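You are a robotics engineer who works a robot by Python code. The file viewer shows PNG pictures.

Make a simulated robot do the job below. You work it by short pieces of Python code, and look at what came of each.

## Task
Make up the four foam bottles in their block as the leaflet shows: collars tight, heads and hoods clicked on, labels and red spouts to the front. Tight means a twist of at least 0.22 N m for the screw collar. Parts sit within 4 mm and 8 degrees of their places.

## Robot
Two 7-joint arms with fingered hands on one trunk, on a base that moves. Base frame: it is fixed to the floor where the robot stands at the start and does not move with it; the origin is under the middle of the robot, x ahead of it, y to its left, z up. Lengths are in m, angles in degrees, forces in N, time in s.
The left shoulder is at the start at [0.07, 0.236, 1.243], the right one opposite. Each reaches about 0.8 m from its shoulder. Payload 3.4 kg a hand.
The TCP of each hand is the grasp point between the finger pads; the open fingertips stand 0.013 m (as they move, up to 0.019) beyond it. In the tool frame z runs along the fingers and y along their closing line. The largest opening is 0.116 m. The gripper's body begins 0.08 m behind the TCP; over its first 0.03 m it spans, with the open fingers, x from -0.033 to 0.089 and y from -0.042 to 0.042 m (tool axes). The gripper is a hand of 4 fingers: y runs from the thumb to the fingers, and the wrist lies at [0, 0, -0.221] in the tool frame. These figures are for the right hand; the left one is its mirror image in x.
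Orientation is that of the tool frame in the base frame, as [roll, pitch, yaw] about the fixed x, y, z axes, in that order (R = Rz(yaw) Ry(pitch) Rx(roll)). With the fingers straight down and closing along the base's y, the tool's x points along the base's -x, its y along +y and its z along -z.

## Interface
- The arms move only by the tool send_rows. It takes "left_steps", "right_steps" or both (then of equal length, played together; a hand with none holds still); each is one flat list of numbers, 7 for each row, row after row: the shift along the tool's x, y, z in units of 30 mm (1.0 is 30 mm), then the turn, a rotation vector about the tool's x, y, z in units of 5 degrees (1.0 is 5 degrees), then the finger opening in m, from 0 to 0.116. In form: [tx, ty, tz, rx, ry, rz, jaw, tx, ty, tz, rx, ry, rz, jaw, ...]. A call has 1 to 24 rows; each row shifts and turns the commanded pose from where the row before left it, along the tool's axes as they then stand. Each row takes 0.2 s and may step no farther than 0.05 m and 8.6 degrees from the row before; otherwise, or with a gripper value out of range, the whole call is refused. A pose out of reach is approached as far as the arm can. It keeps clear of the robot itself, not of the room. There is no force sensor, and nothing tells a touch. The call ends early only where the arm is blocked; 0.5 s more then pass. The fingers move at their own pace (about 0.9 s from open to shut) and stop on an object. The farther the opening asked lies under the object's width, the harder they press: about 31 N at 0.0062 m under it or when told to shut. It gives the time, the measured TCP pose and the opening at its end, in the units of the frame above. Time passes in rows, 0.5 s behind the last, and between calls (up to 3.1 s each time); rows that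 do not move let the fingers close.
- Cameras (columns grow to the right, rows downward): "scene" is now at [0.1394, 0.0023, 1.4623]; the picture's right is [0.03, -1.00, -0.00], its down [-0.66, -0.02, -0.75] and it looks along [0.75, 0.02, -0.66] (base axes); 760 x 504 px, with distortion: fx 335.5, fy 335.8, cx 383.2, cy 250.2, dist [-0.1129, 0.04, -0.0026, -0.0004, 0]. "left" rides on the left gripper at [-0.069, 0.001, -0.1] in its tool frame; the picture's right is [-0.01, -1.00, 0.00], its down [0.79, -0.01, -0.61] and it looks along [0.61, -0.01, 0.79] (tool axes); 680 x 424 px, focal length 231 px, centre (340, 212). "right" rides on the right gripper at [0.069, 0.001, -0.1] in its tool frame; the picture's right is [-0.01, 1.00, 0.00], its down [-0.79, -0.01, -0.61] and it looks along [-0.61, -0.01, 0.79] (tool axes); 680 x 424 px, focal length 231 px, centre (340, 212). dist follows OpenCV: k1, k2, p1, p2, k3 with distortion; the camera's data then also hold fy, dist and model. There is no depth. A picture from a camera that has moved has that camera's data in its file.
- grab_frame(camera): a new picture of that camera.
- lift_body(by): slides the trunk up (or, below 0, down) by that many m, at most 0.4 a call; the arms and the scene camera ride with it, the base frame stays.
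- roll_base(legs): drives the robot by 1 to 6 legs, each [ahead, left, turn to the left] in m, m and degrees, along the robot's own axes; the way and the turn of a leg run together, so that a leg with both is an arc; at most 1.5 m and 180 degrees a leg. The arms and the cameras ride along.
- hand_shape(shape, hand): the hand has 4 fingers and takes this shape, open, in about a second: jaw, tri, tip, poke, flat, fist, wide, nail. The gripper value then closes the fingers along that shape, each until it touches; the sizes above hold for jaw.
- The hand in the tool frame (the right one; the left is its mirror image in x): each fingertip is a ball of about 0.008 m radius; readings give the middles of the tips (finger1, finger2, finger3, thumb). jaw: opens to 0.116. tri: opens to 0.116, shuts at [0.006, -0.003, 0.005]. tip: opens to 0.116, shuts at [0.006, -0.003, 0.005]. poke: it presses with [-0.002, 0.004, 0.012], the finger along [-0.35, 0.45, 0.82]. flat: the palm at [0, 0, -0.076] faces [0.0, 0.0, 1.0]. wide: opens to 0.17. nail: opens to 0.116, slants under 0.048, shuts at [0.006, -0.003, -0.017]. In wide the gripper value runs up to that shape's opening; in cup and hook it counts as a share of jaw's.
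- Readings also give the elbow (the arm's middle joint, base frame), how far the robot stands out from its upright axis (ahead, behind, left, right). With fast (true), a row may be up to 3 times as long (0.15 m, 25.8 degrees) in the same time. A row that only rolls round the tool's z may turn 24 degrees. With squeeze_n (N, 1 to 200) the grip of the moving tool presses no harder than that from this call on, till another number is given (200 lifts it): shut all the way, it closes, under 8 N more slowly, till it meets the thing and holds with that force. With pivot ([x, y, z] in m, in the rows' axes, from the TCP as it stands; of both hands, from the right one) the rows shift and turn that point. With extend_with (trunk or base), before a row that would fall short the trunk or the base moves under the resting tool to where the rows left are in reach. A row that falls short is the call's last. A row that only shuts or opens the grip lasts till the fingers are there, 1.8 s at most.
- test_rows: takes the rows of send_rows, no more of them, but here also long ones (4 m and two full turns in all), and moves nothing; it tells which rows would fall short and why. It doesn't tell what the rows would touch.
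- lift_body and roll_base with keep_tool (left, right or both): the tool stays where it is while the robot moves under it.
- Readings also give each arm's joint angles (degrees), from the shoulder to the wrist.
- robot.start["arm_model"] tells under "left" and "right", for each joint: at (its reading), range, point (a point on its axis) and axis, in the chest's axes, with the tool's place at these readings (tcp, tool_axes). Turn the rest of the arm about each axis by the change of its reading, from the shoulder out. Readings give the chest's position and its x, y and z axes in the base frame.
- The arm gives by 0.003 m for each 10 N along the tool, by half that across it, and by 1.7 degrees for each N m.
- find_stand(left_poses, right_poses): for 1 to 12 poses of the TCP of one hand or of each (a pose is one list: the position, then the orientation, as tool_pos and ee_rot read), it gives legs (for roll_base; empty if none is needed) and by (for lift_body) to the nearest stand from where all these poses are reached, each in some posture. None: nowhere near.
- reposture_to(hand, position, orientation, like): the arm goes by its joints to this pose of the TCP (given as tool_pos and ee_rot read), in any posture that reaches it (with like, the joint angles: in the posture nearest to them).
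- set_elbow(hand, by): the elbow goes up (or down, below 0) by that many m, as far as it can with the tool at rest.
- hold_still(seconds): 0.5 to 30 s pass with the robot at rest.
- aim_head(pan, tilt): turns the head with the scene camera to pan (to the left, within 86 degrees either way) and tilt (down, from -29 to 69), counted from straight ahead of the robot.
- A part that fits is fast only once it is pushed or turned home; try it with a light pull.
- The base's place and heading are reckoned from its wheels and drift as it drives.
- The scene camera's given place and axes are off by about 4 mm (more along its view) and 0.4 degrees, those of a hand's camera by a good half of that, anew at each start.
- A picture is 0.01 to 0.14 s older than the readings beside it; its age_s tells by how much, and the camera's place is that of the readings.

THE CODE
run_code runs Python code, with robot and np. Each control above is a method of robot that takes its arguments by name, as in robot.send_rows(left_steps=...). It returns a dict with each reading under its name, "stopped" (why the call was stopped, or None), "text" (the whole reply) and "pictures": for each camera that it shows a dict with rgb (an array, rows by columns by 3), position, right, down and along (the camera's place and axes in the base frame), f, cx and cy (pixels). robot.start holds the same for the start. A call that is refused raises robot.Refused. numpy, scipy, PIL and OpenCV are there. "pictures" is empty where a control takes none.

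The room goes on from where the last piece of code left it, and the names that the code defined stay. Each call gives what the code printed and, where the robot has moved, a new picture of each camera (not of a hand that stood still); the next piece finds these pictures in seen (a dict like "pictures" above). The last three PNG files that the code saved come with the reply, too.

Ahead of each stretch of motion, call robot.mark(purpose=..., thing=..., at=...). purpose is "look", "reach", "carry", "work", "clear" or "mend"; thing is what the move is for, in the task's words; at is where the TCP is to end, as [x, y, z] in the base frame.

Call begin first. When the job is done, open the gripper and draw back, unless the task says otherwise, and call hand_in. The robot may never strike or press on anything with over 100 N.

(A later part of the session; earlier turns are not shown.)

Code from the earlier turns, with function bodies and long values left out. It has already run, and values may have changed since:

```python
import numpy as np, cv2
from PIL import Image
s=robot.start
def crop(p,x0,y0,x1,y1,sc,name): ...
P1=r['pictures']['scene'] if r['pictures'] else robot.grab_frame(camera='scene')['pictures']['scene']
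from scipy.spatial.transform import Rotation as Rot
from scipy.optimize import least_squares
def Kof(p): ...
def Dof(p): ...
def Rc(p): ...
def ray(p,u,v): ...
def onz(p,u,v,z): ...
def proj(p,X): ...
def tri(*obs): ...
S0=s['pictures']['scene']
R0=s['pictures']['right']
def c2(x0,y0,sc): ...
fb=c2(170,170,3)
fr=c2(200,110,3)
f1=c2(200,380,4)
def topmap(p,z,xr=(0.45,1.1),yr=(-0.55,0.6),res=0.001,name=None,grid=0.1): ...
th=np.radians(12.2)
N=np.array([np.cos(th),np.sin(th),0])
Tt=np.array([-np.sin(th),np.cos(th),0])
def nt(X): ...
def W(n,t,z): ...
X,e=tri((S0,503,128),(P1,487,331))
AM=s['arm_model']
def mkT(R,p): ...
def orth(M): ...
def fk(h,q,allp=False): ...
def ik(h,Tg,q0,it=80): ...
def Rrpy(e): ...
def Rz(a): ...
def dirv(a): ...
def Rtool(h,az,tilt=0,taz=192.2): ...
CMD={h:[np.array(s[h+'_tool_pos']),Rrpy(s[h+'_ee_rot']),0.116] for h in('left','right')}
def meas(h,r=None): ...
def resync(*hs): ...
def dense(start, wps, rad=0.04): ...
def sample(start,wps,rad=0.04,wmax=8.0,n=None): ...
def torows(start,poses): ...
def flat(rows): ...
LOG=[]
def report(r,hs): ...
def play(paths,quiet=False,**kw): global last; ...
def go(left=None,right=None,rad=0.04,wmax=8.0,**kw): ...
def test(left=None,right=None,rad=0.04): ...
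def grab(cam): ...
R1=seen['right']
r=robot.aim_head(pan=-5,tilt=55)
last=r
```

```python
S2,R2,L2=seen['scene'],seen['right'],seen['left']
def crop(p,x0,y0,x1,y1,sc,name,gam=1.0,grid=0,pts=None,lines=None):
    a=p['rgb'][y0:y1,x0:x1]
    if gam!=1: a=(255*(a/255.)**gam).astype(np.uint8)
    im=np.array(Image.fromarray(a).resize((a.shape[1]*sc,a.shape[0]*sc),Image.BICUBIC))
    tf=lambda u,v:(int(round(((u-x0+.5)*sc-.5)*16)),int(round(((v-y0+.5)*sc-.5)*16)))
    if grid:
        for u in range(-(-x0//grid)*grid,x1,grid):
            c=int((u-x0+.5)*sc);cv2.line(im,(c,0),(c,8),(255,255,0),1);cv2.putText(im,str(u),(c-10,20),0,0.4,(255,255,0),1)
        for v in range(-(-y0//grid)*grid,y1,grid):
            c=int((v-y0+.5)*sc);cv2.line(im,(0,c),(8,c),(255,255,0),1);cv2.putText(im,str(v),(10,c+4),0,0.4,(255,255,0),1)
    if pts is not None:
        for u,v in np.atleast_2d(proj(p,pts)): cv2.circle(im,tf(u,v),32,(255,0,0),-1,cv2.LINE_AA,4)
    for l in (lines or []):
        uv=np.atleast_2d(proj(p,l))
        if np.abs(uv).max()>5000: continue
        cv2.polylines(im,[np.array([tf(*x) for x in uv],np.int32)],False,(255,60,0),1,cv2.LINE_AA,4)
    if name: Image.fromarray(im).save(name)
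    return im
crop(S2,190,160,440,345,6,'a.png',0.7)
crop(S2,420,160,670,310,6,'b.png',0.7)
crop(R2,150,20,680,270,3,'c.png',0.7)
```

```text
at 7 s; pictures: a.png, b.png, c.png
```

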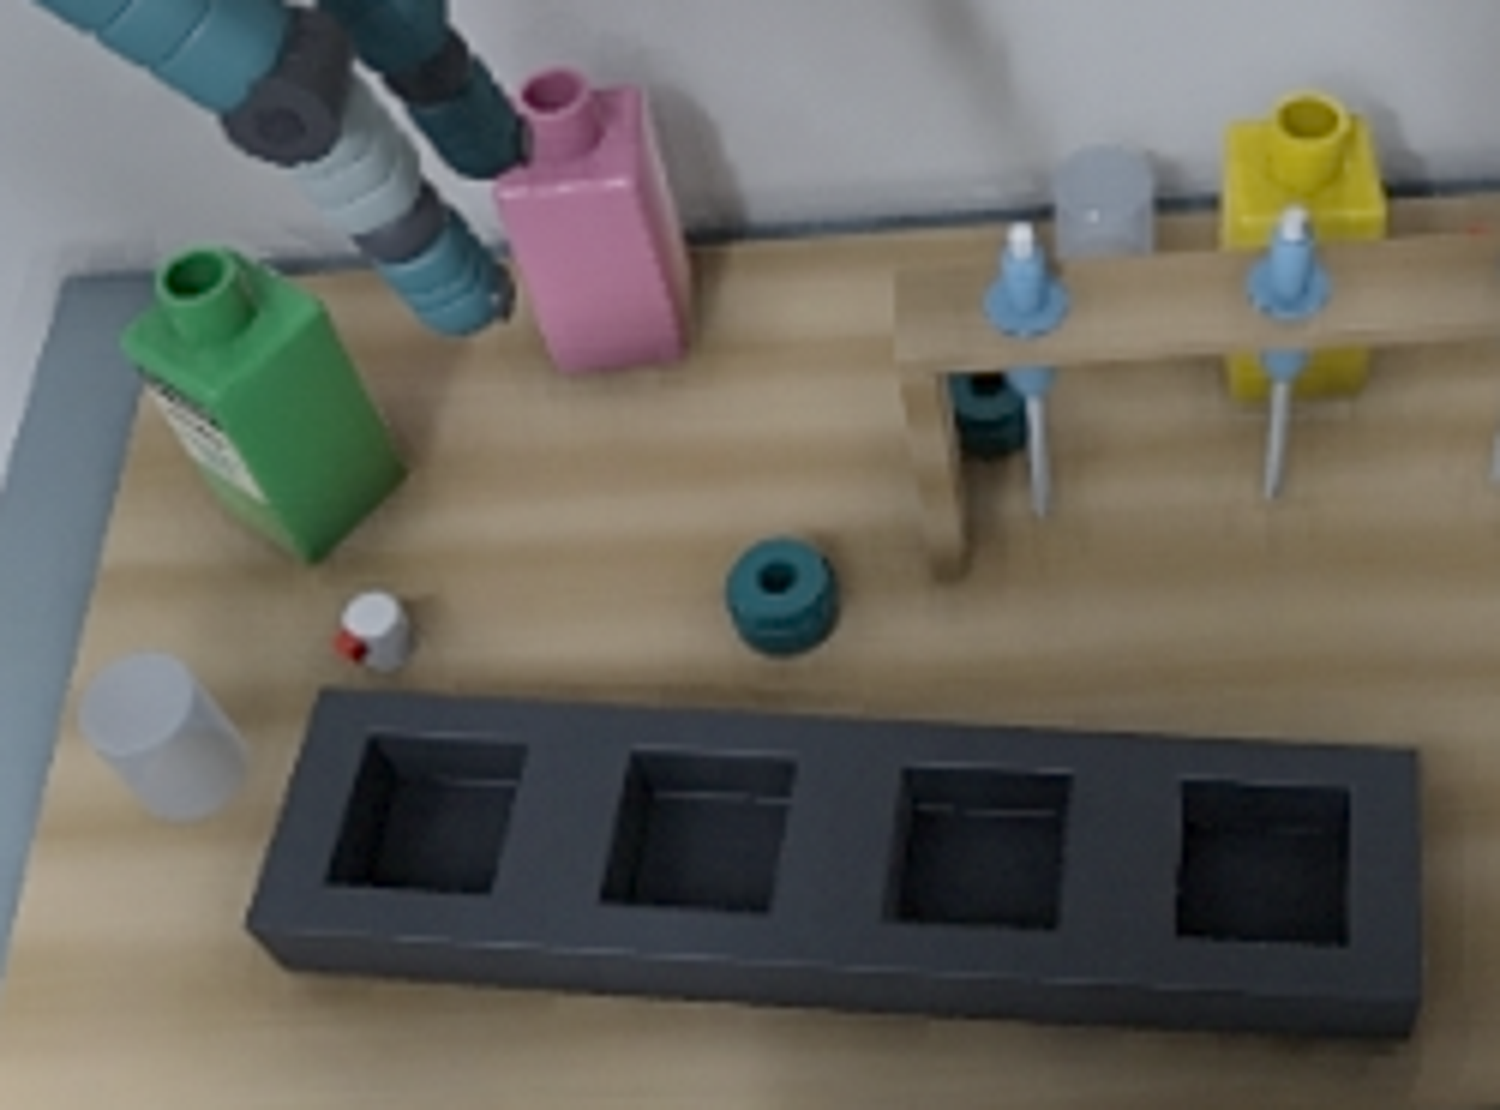

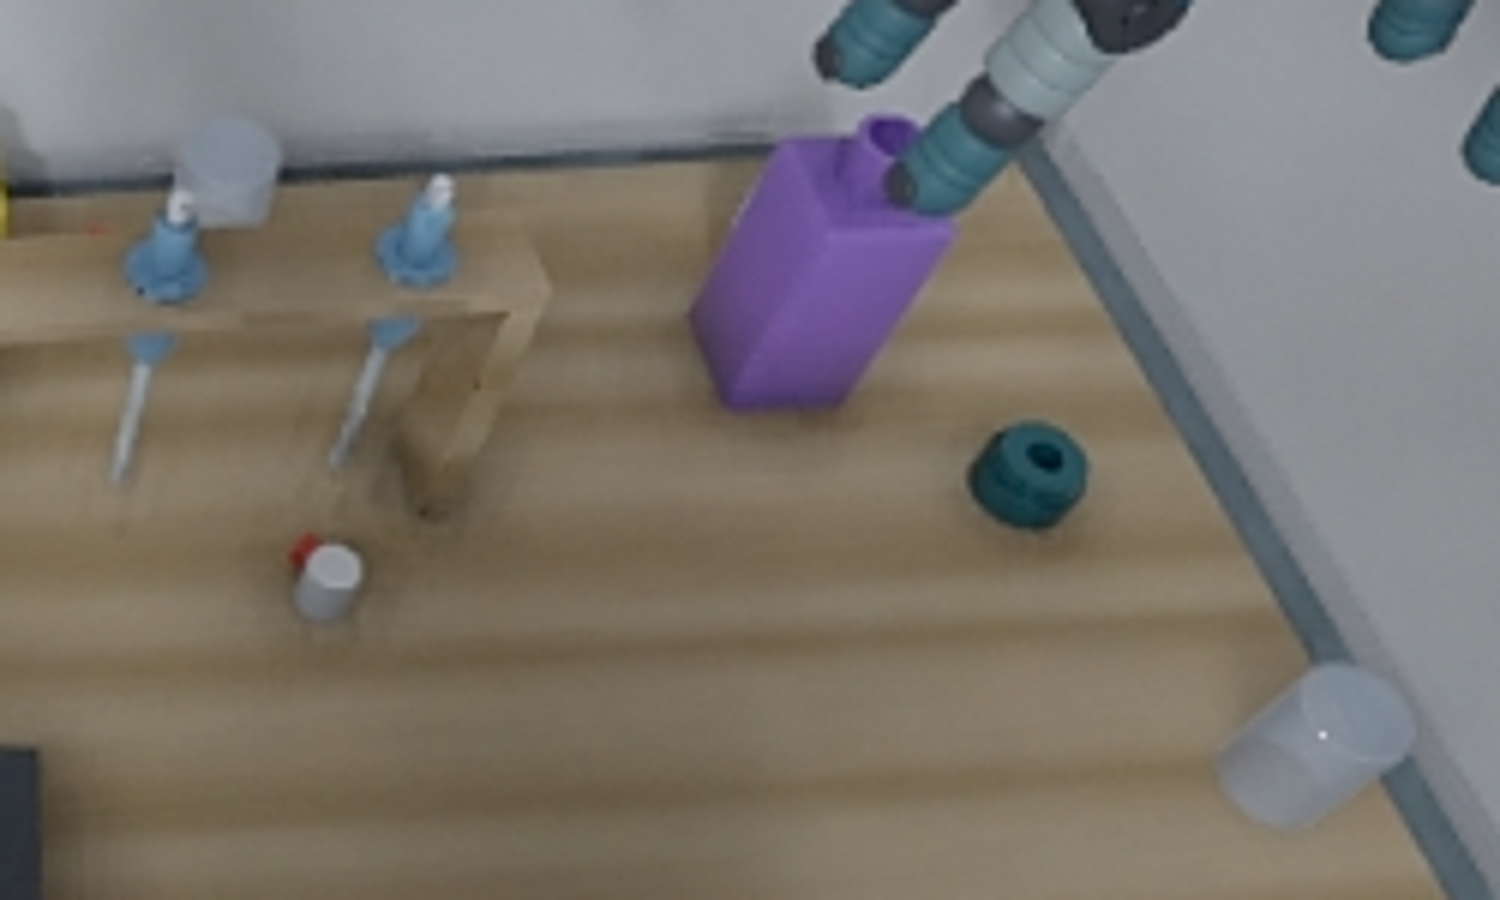

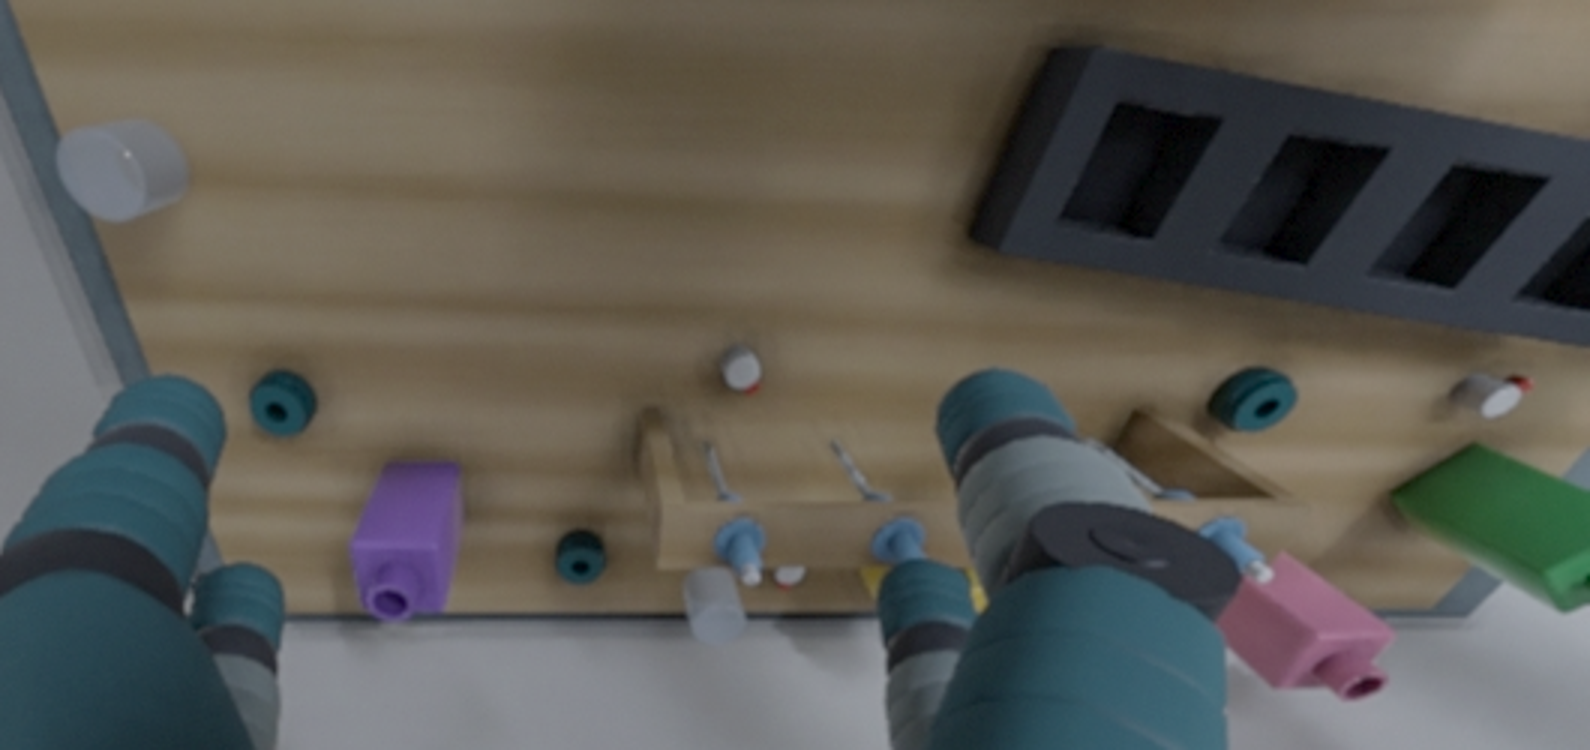

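```python
crop(L2,215,0,545,135,5,'a.png',0.55)
crop(R2,460,25,680,260,6,'b.png',0.6)
crop(R2,230,130,480,240,6,'c.png',0.6)
```

```text
at 7 s; pictures: a.png, b.png, c.png
```

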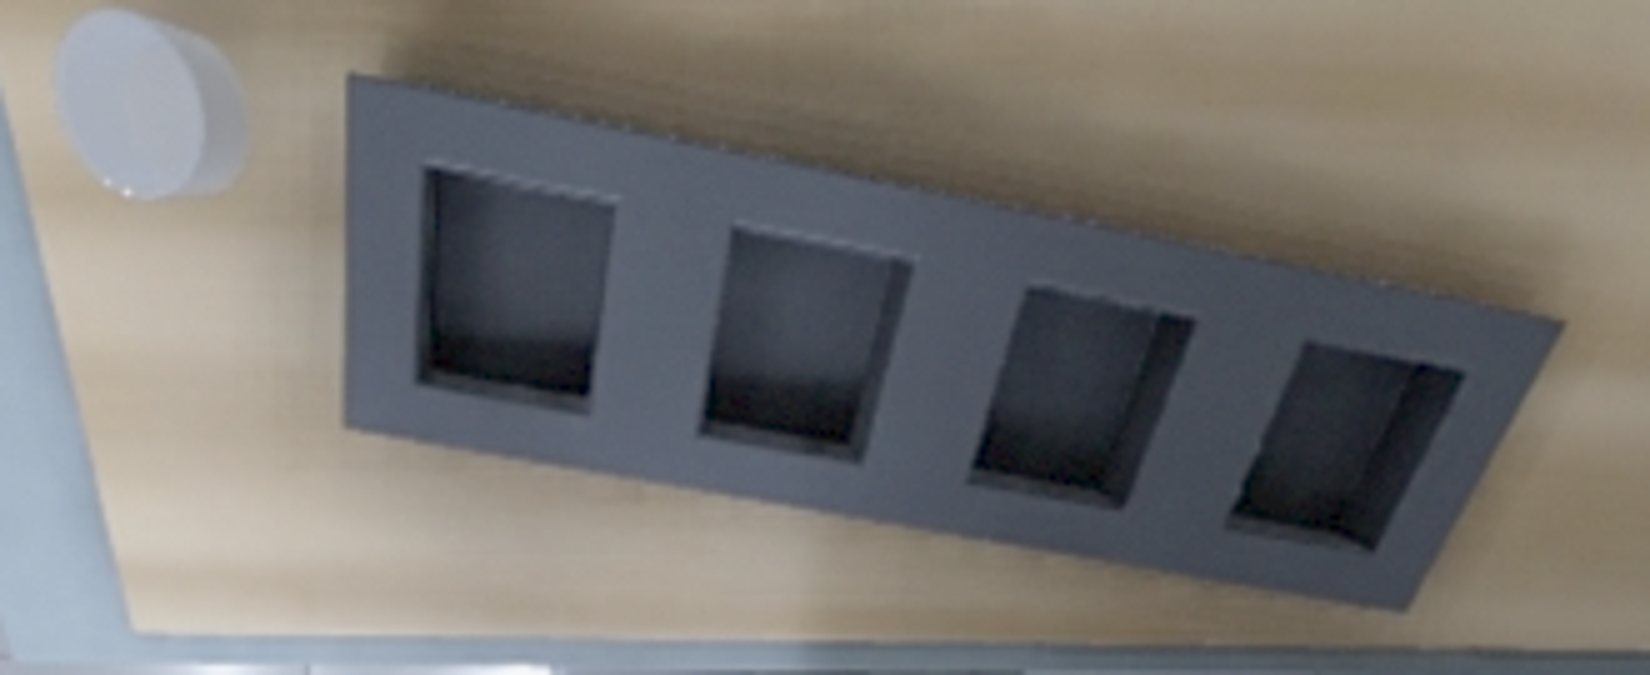

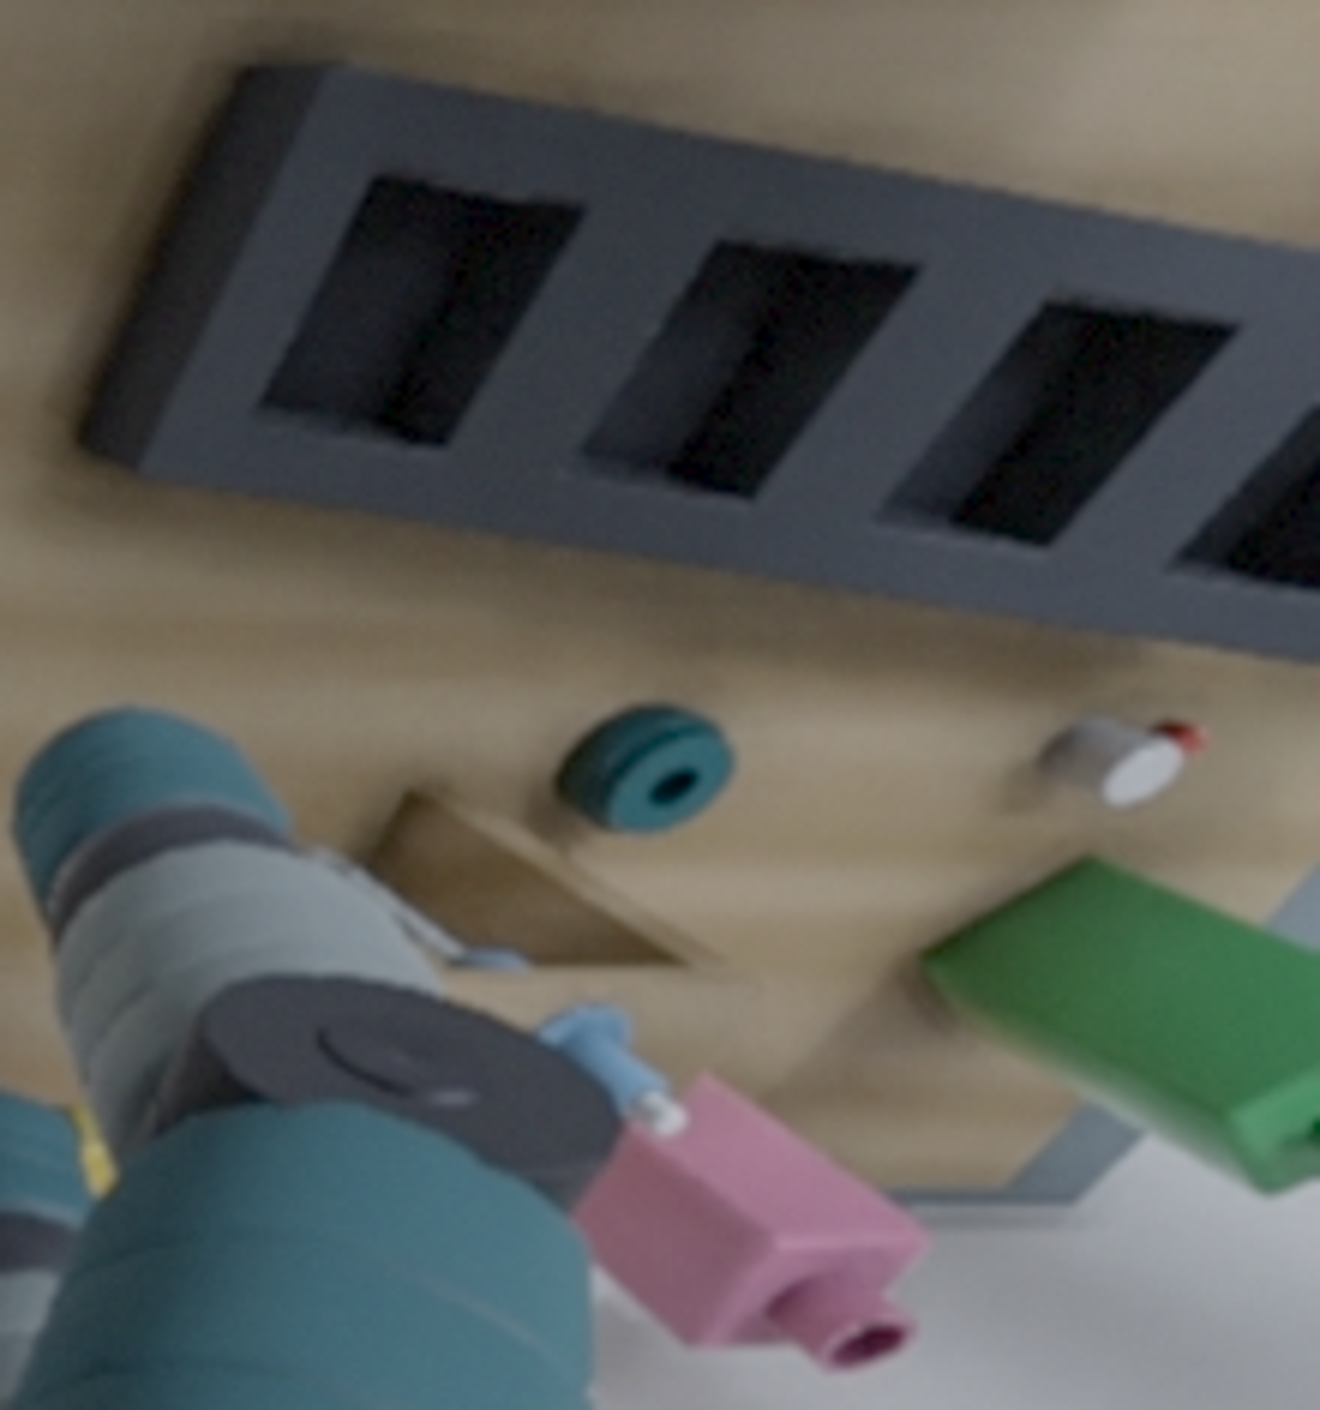

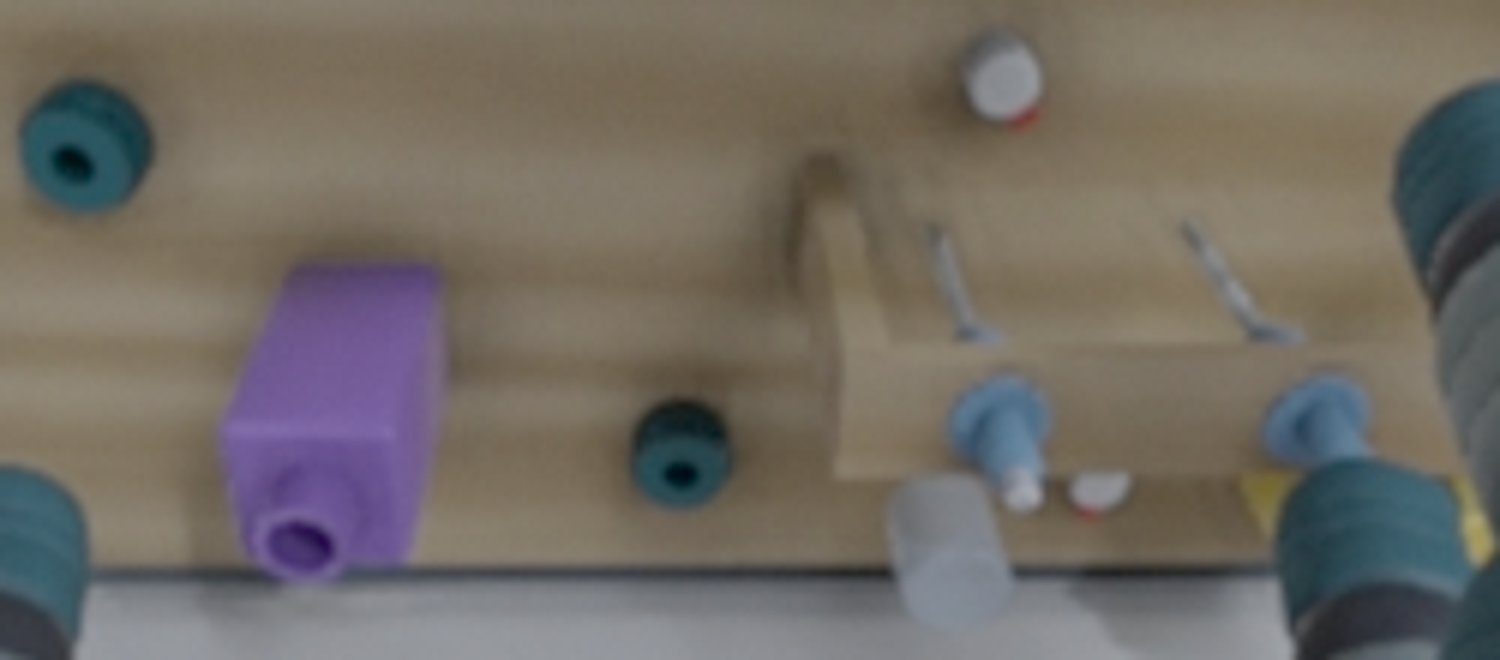

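```python
PICS={'S0':(S0,'scene',1),'P1':(P1,'scene',1),'R0':(R0,'right',1),'S2':(S2,'scene',0),'R2':(R2,'right',0),'L2':(L2,'left',0)}
OBS=[]
def add(pn,f,d,w=1.0):
    for k,(a,b) in d.items(): OBS.append((pn,k,np.array(f(a,b)),w))
# block corners: b(ack)/f(near) l/r ; pockets 1..4 from robot's left
add('S2',c2(190,160,6),{'Bbl':(322,688),'Bbr':(1419,749),'Bfr':(1422,1000),'Bfl':(247,922),
 '1bl':(371,735),'1br':(527,744),'1fr':(492,893),'1fl':(326,884),'2bl':(632,750),'2br':(797,760),'2fr':(772,912),'2fl':(599,902),
 '3bl':(902,766),'3br':(1074,775),'3fr':(1059,930),'3fl':(883,920),'4bl':(1183,781),'4br':(1352,789),'4fr':(1350,946),'4fl':(1176,938),
 'green':(196,275),'pink':(553,93),'yellow':(1309,116),'colA':(776,577),'headA':(373,616),'pump1':(1020,233),'pump2':(1295,215),'hoodA':(141,705),'hoodB':(1105,190),'g_bf':(311,563),'g_br':(408,470),'p_bfl':(563,375),'p_bfr':(686,362),'Bfl0':(286,970),'Bfr0':(1413,1037)})
add('S2',c2(420,160,6),{'pump3':(181,200),'pump4':(441,185),'headB':(334,569),'colD':(1044,456),'hoodD':(1354,714),'hoodC':(229,158),'purple':(892,138),'v_bfl':(728,410),'v_bfr':(843,406)})
add('L2',c2(215,0,5),{'Bbl':(350,72),'Bbr':(1566,320),'Bfr':(1408,612),'Bfl':(345,427),'1bl':(425,166),'1br':(617,203),'1fr':(590,412),'1fl':(416,384),
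 '2bl':(733,226),'2br':(915,260),'2fr':(862,463),'2fl':(697,436),'3bl':(1026,284),'3br':(1198,317),'3fr':(1125,511),'3fl':(967,482),'4bl':(1305,340),'4br':(1466,371),'4fr':(1377,552),'4fl':(1224,526),'hoodA':(130,103)})
add('R2',c2(460,25,6),{'Bfr':(335,63),'Bbr':(137,473),'4fr':(376,174),'4fl':(587,207),'4bl':(445,447),'4br':(255,412),'3fr':(720,239),'3fl':(922,266),'3bl':(756,499),'3br':(574,462),'2fr':(1046,298),'2fl':(1245,325),'2bl':(1052,548),'2br':(876,521),
 'colA':(674,788),'headA':(1142,771),'pump1':(664,1116),'pink':(869,1342),'g_bf':(1092,855),'g_br':(919,964),'p_bfl':(706,1072),'Bfr0':(246,68)})
add('R2',c2(230,130,6),{'colD':(73,162),'purple':(299,544),'colC':(681,473),'headB':(1004,85),'pump4':(1023,492),'hoodC':(957,582),'headC':(1099,487),'v_bfl':(440,265),'v_bfr':(291,265)})
add('R2',c2(150,20,3),{'hoodD':(103,174)},0.5)
add('S0',fb,{'headB':(753,249),'headA':(219,298),'colD':(1028,193),'purple':(944,74),'pump4':(766,87),'pump3':(671,97),'pump2':(572,108),'pump1':(472,120),'yellow':(581,90),'Bbr':(637,309),'Bbl':(198,321),'hoodA':(126,323),'colB':(467,206)},0.5)
add('P1',f1,{'headB':(868,346),'colD':(1263,234),'purple':(1119,62),'pink':(211,111),'pump4':(874,99),'pump3':(742,120),'pump2':(604,139),'pump1':(461,157),'yellow':(619,101),'colB':(444,282),'hoodC':(791,126),'hoodB':(512,163),'hoodD':(1454,330)},0.5)
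add('R0',fr,{'headB':(598,337),'headA':(1299,246),'colD':(254,416),'purple':(359,560),'pink':(1209,513),'pump4':(624,535),'colC':(500,474),'Bbr':(785,240),'Bbl':(1370,205)},0.5)
add('S2',c2(190,160,6),{'colB':(986,382)},0.5)
def corr(p,d,base=None):
    q=dict(p);R=Rc(p);pos=np.array(p['position'])+R@d[:3];R=R@Rot.from_rotvec(d[3:]).as_matrix()
    if base is not None:
        B=Rot.from_rotvec([0,0,base[2]]).as_matrix();pos=B@pos+[base[0],base[1],0];R=B@R
    q['position']=pos;q['right'],q['down'],q['along']=R.T;return q
def blockpt(b,k):
    x,y,z,yaw,pit,pw,L,Wd,z0=b
    sx=1 if k[1]=='b' else -1; sy=1 if k[2]=='l' else -1
    l=np.array([sx*Wd/2,sy*L/2,0]) if k[0]=='B' else np.array([sx*pw/2,(2.5-int(k[0]))*pit+sy*pw/2,0])
    return Rz(yaw)@l+[x,y,z0 if k.endswith('0') else z]
isb=lambda k:k[0] in 'B1234'
CAL={c:np.zeros(6) for c in('scene','left','right')};BASE0=np.zeros(3)
BLK=np.array([0.645,0.19,0.9,4,0.085,0.052,0.345,0.085,0.865]);PT={}
def BA(verbose=True):
    global BLK,BASE0
    names=sorted({o[1] for o in OBS if not isb(o[1])})
    for k in names:
        if k not in PT:
            ob=[(PICS[o[0]][0],*o[2]) for o in OBS if o[1]==k]
            PT[k]=tri(*ob)[0] if len(ob)>1 else onz(*ob[0],0.89)
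    x0=np.r_[CAL['scene'],CAL['left'],CAL['right'],BASE0,BLK,np.concatenate([PT[k] for k in names])]
    P0=x0[30:].copy()
    def un(x): return {'scene':x[:6],'left':x[6:12],'right':x[12:18]},x[18:21],x[21:30],dict(zip(names,x[30:].reshape(-1,3)))
    byp={pn:[o for o in OBS if o[0]==pn] for pn in PICS}
    def res(x,raw=False):
        C,b0,b,pt=un(x);out=[];tags=[]
        for pn,ob in byp.items():
            if not ob: continue
            p,c,old=PICS[pn];q=corr(p,C[c],b0 if old else None)
            X=np.array([blockpt(b,o[1]) if isb(o[1]) else pt[o[1]] for o in ob])
            e=(np.atleast_2d(proj(q,X))-np.array([o[2] for o in ob]))
            if raw: tags+=[(pn,o[1],np.round(ee,2)) for o,ee in zip(ob,e)]
            out.append((e*np.array([o[3] for o in ob])[:,None]/0.35).ravel())
        if raw: return tags
        out+=[C['scene']/([0.003,0.003,0.005]+[0.005]*3),C['left']/([0.002]*3+[0.003]*3),C['right']/([0.002]*3+[0.003]*3),b0/[0.006,0.006,0.006],(x[30:]-P0)/0.1]
        return np.concatenate(out)
    o=least_squares(res,x0,loss='soft_l1',x_scale='jac')
    C,BASE0,BLK,pt=un(o.x);CAL.update(C);PT.update(pt)
    sd=np.sqrt(np.diag(np.linalg.inv(o.jac.T@o.jac)))
    if verbose:
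        for i,c in enumerate(('scene','left','right')): print(c,np.round(CAL[c][:3]*1000,1),np.round(np.degrees(CAL[c][3:]),2),'sd',np.round(sd[i*6:i*6+3]*1000,1),np.round(np.degrees(sd[i*6+3:i*6+6]),2))
        print('base',BASE0,'block',BLK,'sd',sd[21:30])
        t=res(o.x,True);print('rms',np.sqrt(np.mean([e[2]**2 for e in t])),[e for e in t if np.abs(e[2]).max()>0.9])
        for k in names: print(k,PT[k],nt(PT[k]))
BA()
```

```text
scene [ 0.7 -3.6 -6.3] [-0.14  0.29  0.1 ] sd [1.9 2.3 1.2] [0.16 0.14 0.07]
left [-0.6  1.4  2.2] [-0.05 -0.05  0.21] sd [1.7 1.7 2. ] [0.17 0.13 0.14]
right [ 0.3  3.  -0.1] [-0.01 -0.18 -0.1 ] sd [1.7 2.3 1.4] [0.14 0.12 0.08]
base [-0.0032  0.0015 -0.0001] block [0.6394 0.1874 0.9073 3.8502 0.0847 0.051  0.3467 0.0818 0.8737] sd [0.0019 0.0017 0.0027 0.0971 0.0004 0.0003 0.0015 0.0005 0.0029]
rms 0.40066626841626757 [('S0', 'colD', array([0.92, 0.58])), ('S0', 'hoodA', array([-0.52,  0.97])), ('P1', 'hoodC', array([-0.22,  1.08])), ('R0', 'pink', array([0.96, 0.7 ])), ('R0', 'Bbr', array([-0.72,  0.93])), ('S2', 'p_bfl', array([-0.07, -1.97])), ('R2', '4fr', array([ 0.6 , -1.12])), ('R2', '4br', array([-0.62,  0.97])), ('R2', '3fr', array([ 0.58, -1.49])), ('R2', '3br', array([-1.12,  1.32])), ('R2', '2fr', array([ 1.05, -1.32])), ('R2', 'p_bfl', array([-0.04, -1.07]))]
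colA [0.7392 0.2328 0.8915] [0.7717 0.0713 0.8915]
colB [0.8291 0.1758 0.8932] [ 0.8475 -0.0034  0.8932]
colC [ 0.9461 -0.1418  0.8807] [ 0.8948 -0.3385  0.8807]
colD [ 0.8629 -0.3461  0.891 ] [ 0.7703 -0.5206  0.891 ]
g_bf [0.7353 0.4041 0.8731] [0.8041 0.2396 0.8731]
g_br [0.7791 0.3823 0.8751] [0.8423 0.2091 0.8751]
green [0.8464 0.4874 0.8911] [0.9303 0.2975 0.8911]
headA [0.7063 0.364  0.8916] [0.7673 0.2065 0.8916]
headB [ 0.7835 -0.081   0.8885] [ 0.7487 -0.2447  0.8885]
headC [0.914  0.0023 0.8914] [ 0.8939 -0.1909  0.8914]
hoodA [0.6508 0.415  0.9159] [0.7238 0.2681 0.9159]
hoodB [0.8892 0.1413 0.9334] [ 0.899  -0.0498  0.9334]
hoodC [ 0.9491 -0.0421  0.9141] [ 0.9187 -0.2417  0.9141]
hoodD [ 0.7455 -0.4085  0.9182] [ 0.6424 -0.5568  0.9182]
p_bfl [0.827  0.3359 0.8832] [0.8793 0.1535 0.8832]
p_bfr [0.8268 0.287  0.891 ] [0.8688 0.1058 0.891 ]
pink [0.8582 0.3226 0.9888] [0.907  0.134  0.9888]
pump1 [0.7822 0.1495 1.0215] [ 0.7961 -0.0192  1.0215]
pump2 [0.8031 0.0712 1.0183] [ 0.8    -0.1001  1.0183]
pump3 [ 0.8181 -0.0071  1.0199] [ 0.7982 -0.1798  1.0199]
pump4 [ 0.8329 -0.0851  1.0219] [ 0.7961 -0.2592  1.0219]
purple [ 0.9172 -0.2575  0.9847] [ 0.8421 -0.4455  0.9847]
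v_bfl [ 0.8828 -0.2363  0.8761] [ 0.8129 -0.4175  0.8761]
v_bfr [ 0.896  -0.2852  0.8703] [ 0.8155 -0.4681  0.8703]
yellow [0.8789 0.0708 0.9872] [ 0.874  -0.1165  0.9872]
at 7 s; pictures: none, as the robot has not moved
```

```python
def C(pn):
    p,c,old=PICS[pn];return corr(p,CAL[c],BASE0 if old else None)
a=crop(S2,310,80,400,125,8,None,0.7,grid=10);b=crop(S0,290,110,380,155,8,None,0.7,grid=10);c=crop(S2,560,70,650,115,8,None,0.7,grid=10);d=crop(S0,430,105,520,150,8,None,0.7,grid=10)
Image.fromarray(np.vstack([np.hstack([a,b]),np.hstack([c,d])])).save('a.png')
crop(R2,480,310,680,380,6,'b.png',0.7,grid=10)
crop(R1,340,240,680,340,4,'c.png',0.7,grid=20)
```

```text
at 7 s; pictures: a.png, b.png, c.png
```

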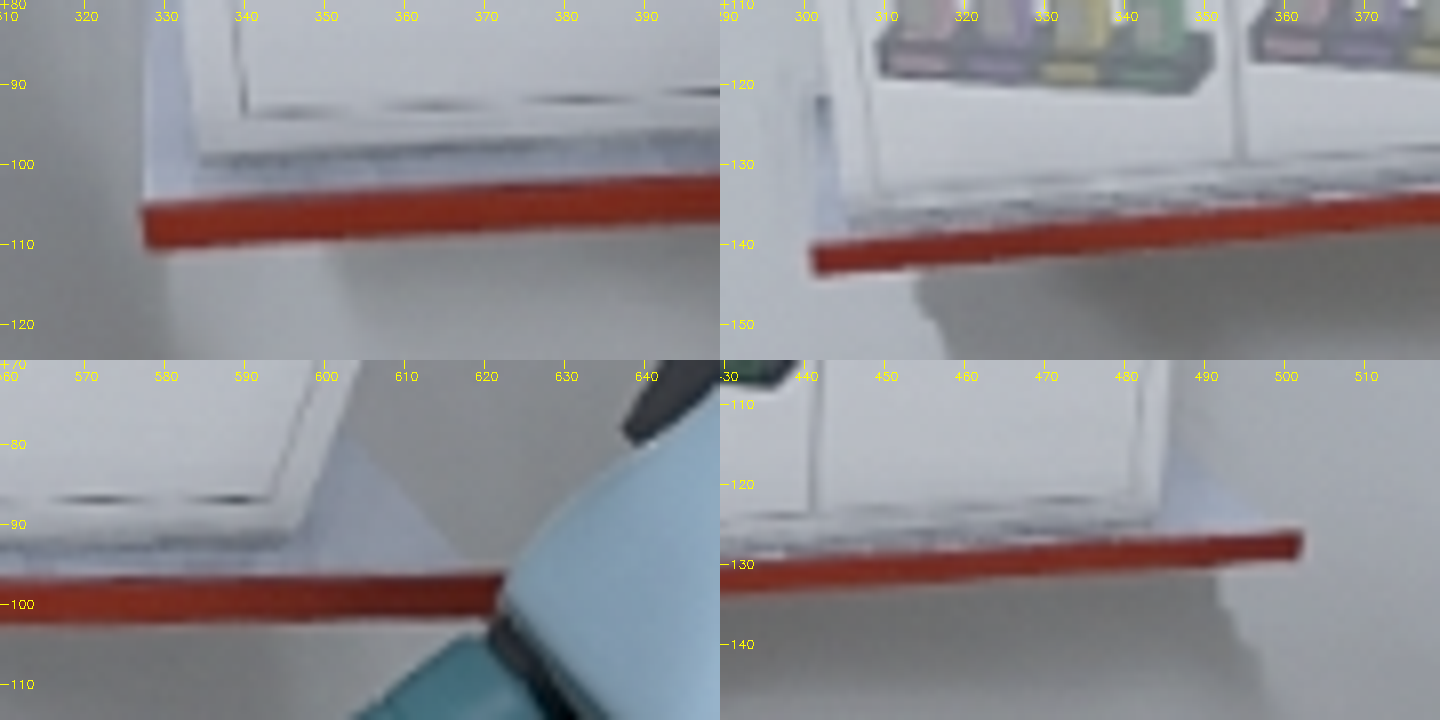

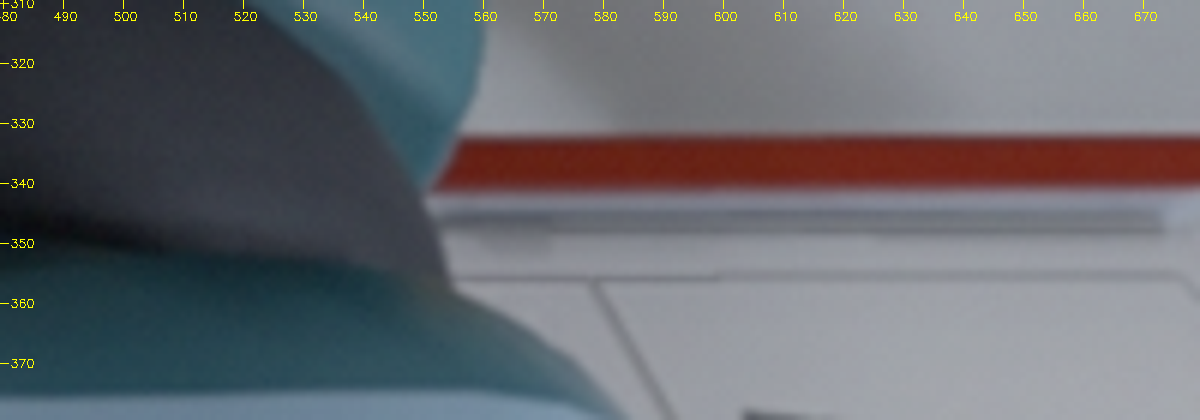

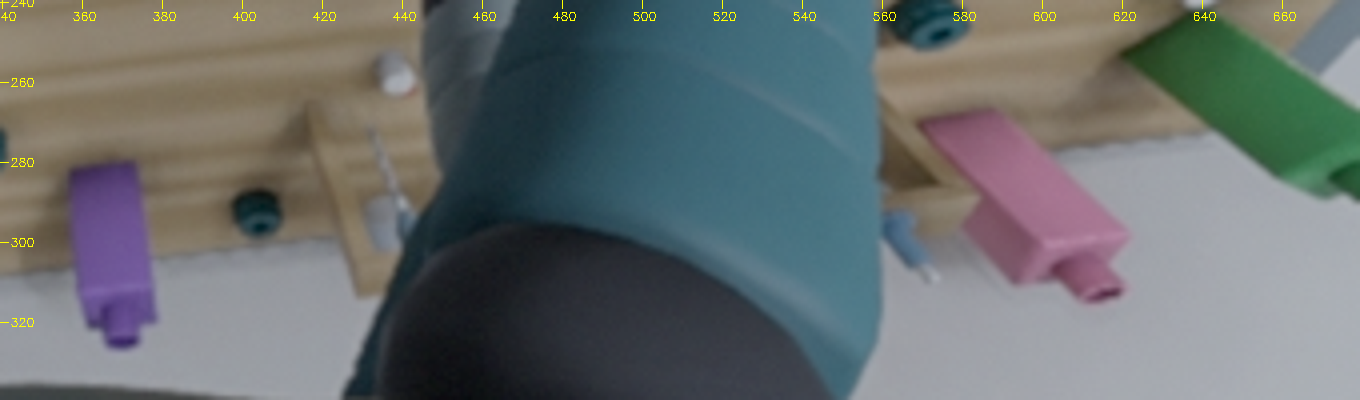

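```python
s2,s0,r2,l2,p1=C('S2'),C('S0'),C('R2'),C('L2'),C('P1')
for a,b in [((327.3,105),(300.7,140.2)),((327.8,111),(301,143.8))]:
    X,e=tri((s2,*a),(s0,*b));print('ledge',nt(X),e)
print('right end',nt(onz(s0,502.3,126,1.178)), 'R2 edge',nt(onz(r2,600,341,1.178)),nt(onz(r2,600,332,1.166)))
fa=c2(190,160,6);fb2=c2(420,160,6);fc=c2(230,130,6)
X,e=tri((s2,*fb2(551,282)),(r2,*fc(845,345)),(p1,*f1(943,152)));print('rack fr',nt(X),e)
X,e=tri((s2,*fb2(526,221)),(r2,*fc(836,473)),(p1,*f1(927,121)));print('rack br',nt(X),e)
X,e=tri((s2,*fa(896,343)),(p1,*f1(392,232)),(r2,*c2(460,25,6)(760,965)));print('rack fl',nt(X),e)
for ob in [((s2,*fa(1025,303)),(r2,*c2(460,25,6)(582,1030))),((s2,*fb2(417,256)),(r2,*fc(1000,420))),((s2,*fb2(166,270)),(r2,*fc(1317,420)))]:
    X,e=tri(*ob);print('flange',nt(X),e)
for ob in [((s2,*fb2(337,464)),(r2,*fc(934,228))),((s2,*fb2(119,480)),(r2,*fc(1188,228)))]:
    X,e=tri(*ob);print('tube end',nt(X),e)
print('back edge',nt(onz(r2,*fc(500,575),0.872)),nt(onz(s2,*fb2(600,150),0.872)),nt(onz(s2,*fa(800,228),0.872)))
print('right edge',nt(onz(s2,678,325,0.872)),nt(onz(s2,592,184,0.872)))
print('green',onz(s2,*fa(196,275),0.987),'pink',onz(s2,*fa(553,93),0.987),'yellow',onz(s2,*fa(1309,116),0.987),'purple',onz(r2,*fc(299,544),0.987))
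for nm,pp in [('pink',[(563,375),(686,362)]),('yellow',[(1232,400),(1366,392)])]:
    a,b=[onz(s2,*fa(*x),0.872) for x in pp];print(nm,a,b,np.linalg.norm(a-b),np.degrees(np.arctan2(*(a-b)[1::-1]))-90)
for nm,pp in [('pink',[(497,188),(633,182),(641,86)]),('yellow',[(1224,218),(1386,209),(1368,113),(1226,121)]),('green',[(119,338),(217,402),(322,304),(226,247)])]:
    print(nm,[onz(s2,*fa(*x),0.968) for x in pp])
```

```text
ledge [0.8419 0.018  1.1756] [array([0., 0.]), array([-0., -0.])]
ledge [0.8338 0.0179 1.1708] [array([-0.1, -0. ]), array([0.1, 0. ])]
right end [ 0.8369 -0.4489  1.178 ] R2 edge [ 0.8389 -0.0873  1.178 ] [ 0.8459 -0.0719  1.166 ]
rack fr [ 0.7778 -0.2983  0.9913] [array([0. , 1.6]), array([0.8, 2.1]), array([ 0.5, -0.1])]
rack br [ 0.8111 -0.2997  0.9899] [array([-0.7, -0.8]), array([-0.4, -1.5]), array([ 0.2, -0.4])]
rack fl [0.779  0.0196 0.9903] [array([0.5, 2.6]), array([ 0.1, -0.1]), array([0.8, 3.1])]
flange [ 0.7925 -0.0192  0.9933] [array([0.2, 1. ]), array([0.3, 1.2])]
flange [ 0.7952 -0.2592  0.9925] [array([-0.1, -0.2]), array([-0.1, -0.3])]
flange [ 0.7959 -0.1791  0.9922] [array([-0. , -0.2]), array([-0. , -0.2])]
tube end [ 0.7964 -0.259   0.8833] [array([-0.1, -0.2]), array([-0.1, -0.3])]
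tube end [ 0.7961 -0.1795  0.8842] [array([-0.1, -0.4]), array([-0.1, -0.5])]
back edge [ 0.9504 -0.4088  0.872 ] [ 0.9539 -0.4161  0.872 ] [0.9501 0.0683 0.872 ]
right edge [ 0.5583 -0.6144  0.872 ] [ 0.9433 -0.6111  0.872 ]
green [0.7672 0.4143 0.987 ] pink [0.8601 0.3239 0.987 ] yellow [0.879 0.071 0.987] purple [ 0.9149 -0.2573  0.987 ]
pink [0.8302 0.3395 0.872 ] [0.8419 0.2947 0.872 ] 0.04621595751200548 14.688998446074578
yellow [0.8488 0.0899 0.872 ] [0.8588 0.0411 0.872 ] 0.04976500150455117 11.528038590935267
pink [array([0.8325, 0.3398, 0.968 ]), array([0.8405, 0.2942, 0.968 ]), array([0.8865, 0.3045, 0.968 ])]
yellow [array([0.8477, 0.0954, 0.968 ]), array([0.8586, 0.0426, 0.968 ]), array([0.9034, 0.0513, 0.968 ]), array([0.8932, 0.0994, 0.968 ])]
green [array([0.7539, 0.4436, 0.968 ]), array([0.7325, 0.4003, 0.968 ]), array([0.7756, 0.3812, 0.968 ]), array([0.7961, 0.4235, 0.968 ])]
at 7 s; pictures: none, as the robot has not moved
```

```python
ZT=0.872
Rg=Rtool('left',64.0); pg=np.array([0.7665,0.4135,0.955])
Rv=Rtool('right',195,20,195); pv=np.array([0.914,-0.256,0.953])
wl=[(pg+[0,0,0.115],Rg,0.08)]
wr=[(pv-Rv[:,2]*0.11,Rv,0.085)]
test(left=wl,right=wr)
test(left=wl+[(pg,Rg,0.08)],right=wr+[(pv,Rv,0.085)])
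```

```text
left every row is in reach
left fingertips at the last pose, as now bent (base frame): [[0.713, 0.459, 1.066], [0.697, 0.425, 1.066], [0.815, 0.367, 1.066], [0.832, 0.401, 1.066]]
right every row is in reach
right fingertips at the last pose, as now bent (base frame): [[0.845, -0.205, 1.046], [0.88, -0.196, 1.059], [0.914, -0.323, 1.059], [0.879, -0.333, 1.046]]
left every row is in reach
left fingertips at the last pose, as now bent (base frame): [[0.713, 0.459, 0.95], [0.697, 0.425, 0.95], [0.815, 0.367, 0.951], [0.832, 0.402, 0.951]]
right every row is in reach
right fingertips at the last pose, as now bent (base frame): [[0.882, -0.195, 0.942], [0.916, -0.186, 0.955], [0.95, -0.314, 0.955], [0.916, -0.323, 0.942]]
at 7 s; pictures: scene
```

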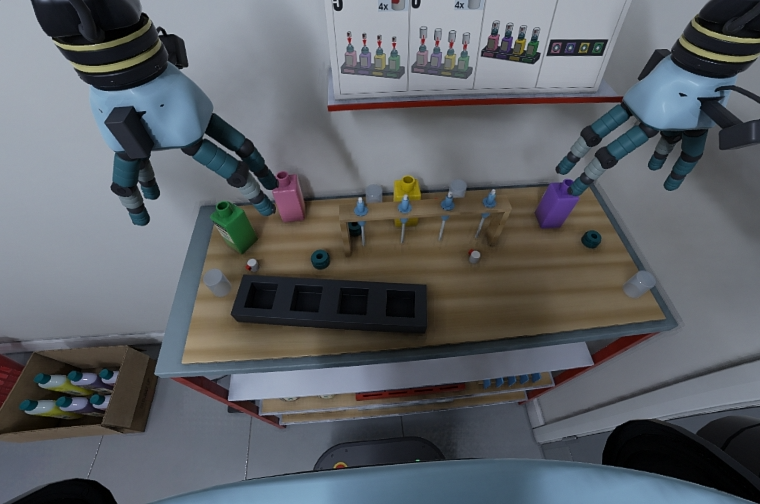

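```python
robot.mark(purpose="reach",thing="green bottle (left hand) and purple bottle (right hand)",at=list(wl[-1][0]))
go(left=wl,right=wr)
print(last['left_fingertips'],last['right_fingertips'],last['stands out'])
```

```text
left pos [0.7653 0.4134 1.0695] nt [0.8354 0.2423 1.0695] err mm [-1.2 -0.1 -0.5] rot err [-0.13 -0.05 -0.2 ] open 0.0793 q [96.6, 40.2, -91.3, 71.6, -86.1, 94.1, -6.9] elbow nt [0.558  0.3775 1.2689]
right pos [ 0.8784 -0.2658  1.0557] nt [ 0.8024 -0.4454  1.0557] err mm [ 0.7 -0.1 -0.7] rot err [ 0.03 -0.1  -0.1 ] open 0.0854 q [92.1, 76.5, -88.7, 93.6, -94.5, 73.8, 105.0] elbow nt [ 0.425  -0.5103  1.2471]
t 10.3 stopped None chest [0.2636, 0.0412, 1.2435]
[[-0.0193, 0.0483, 0.0052], [0.0196, 0.0481, 0.004], [0.0187, -0.0479, 0.0051], [-0.0183, -0.048, 0.0045]] [[0.0194, 0.0499, 0.005], [-0.0188, 0.0501, 0.0056], [-0.0194, -0.0506, 0.0049], [0.0193, -0.0498, 0.0047]] [0.644, 0.263, 0.454, 0.554]
at 10 s; pictures: scene, right, left
```

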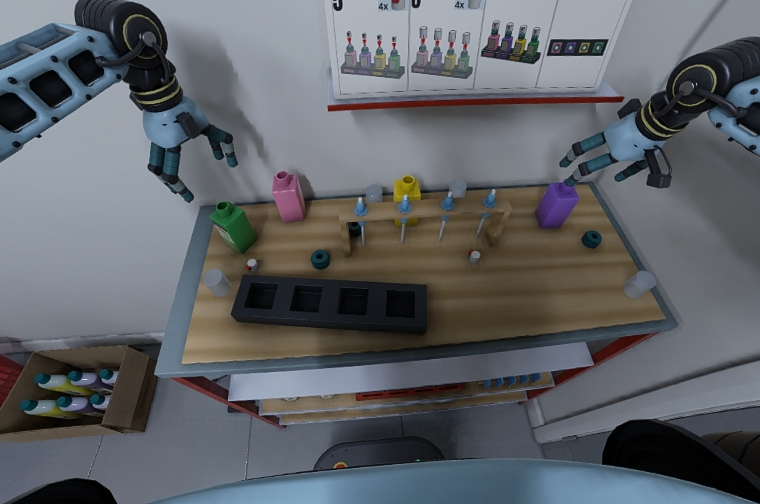

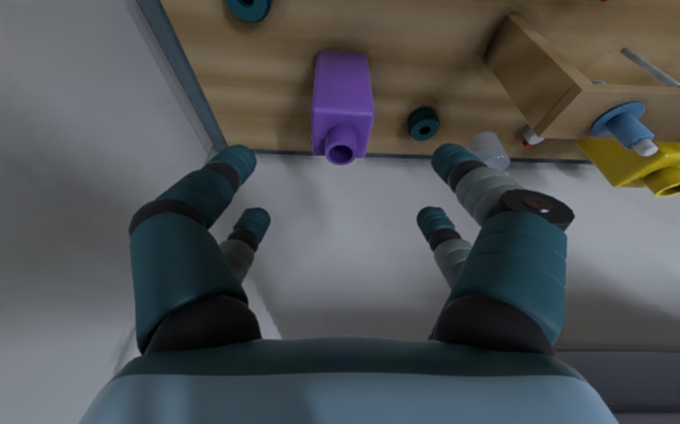

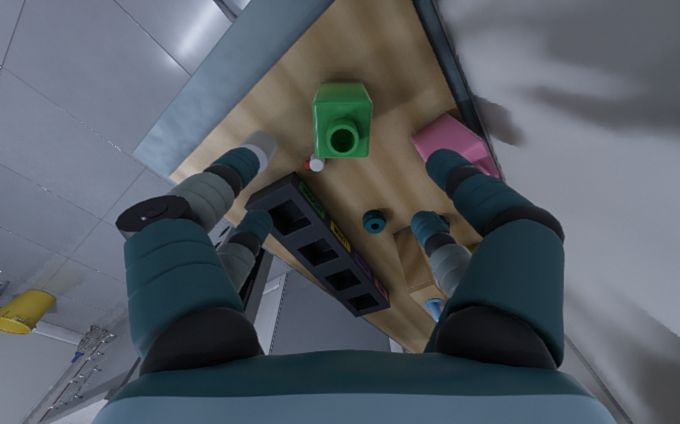

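```python
S3,R3,L3=seen['scene'],seen['right'],seen['left']; r3=last
crop(L3,235,70,505,330,5,'a.png',0.6)
crop(R3,290,30,530,180,6,'b.png',0.6)
crop(R3,480,0,680,210,6,'c.png',0.6)
```

```text
at 10 s; pictures: a.png, b.png, c.png
```

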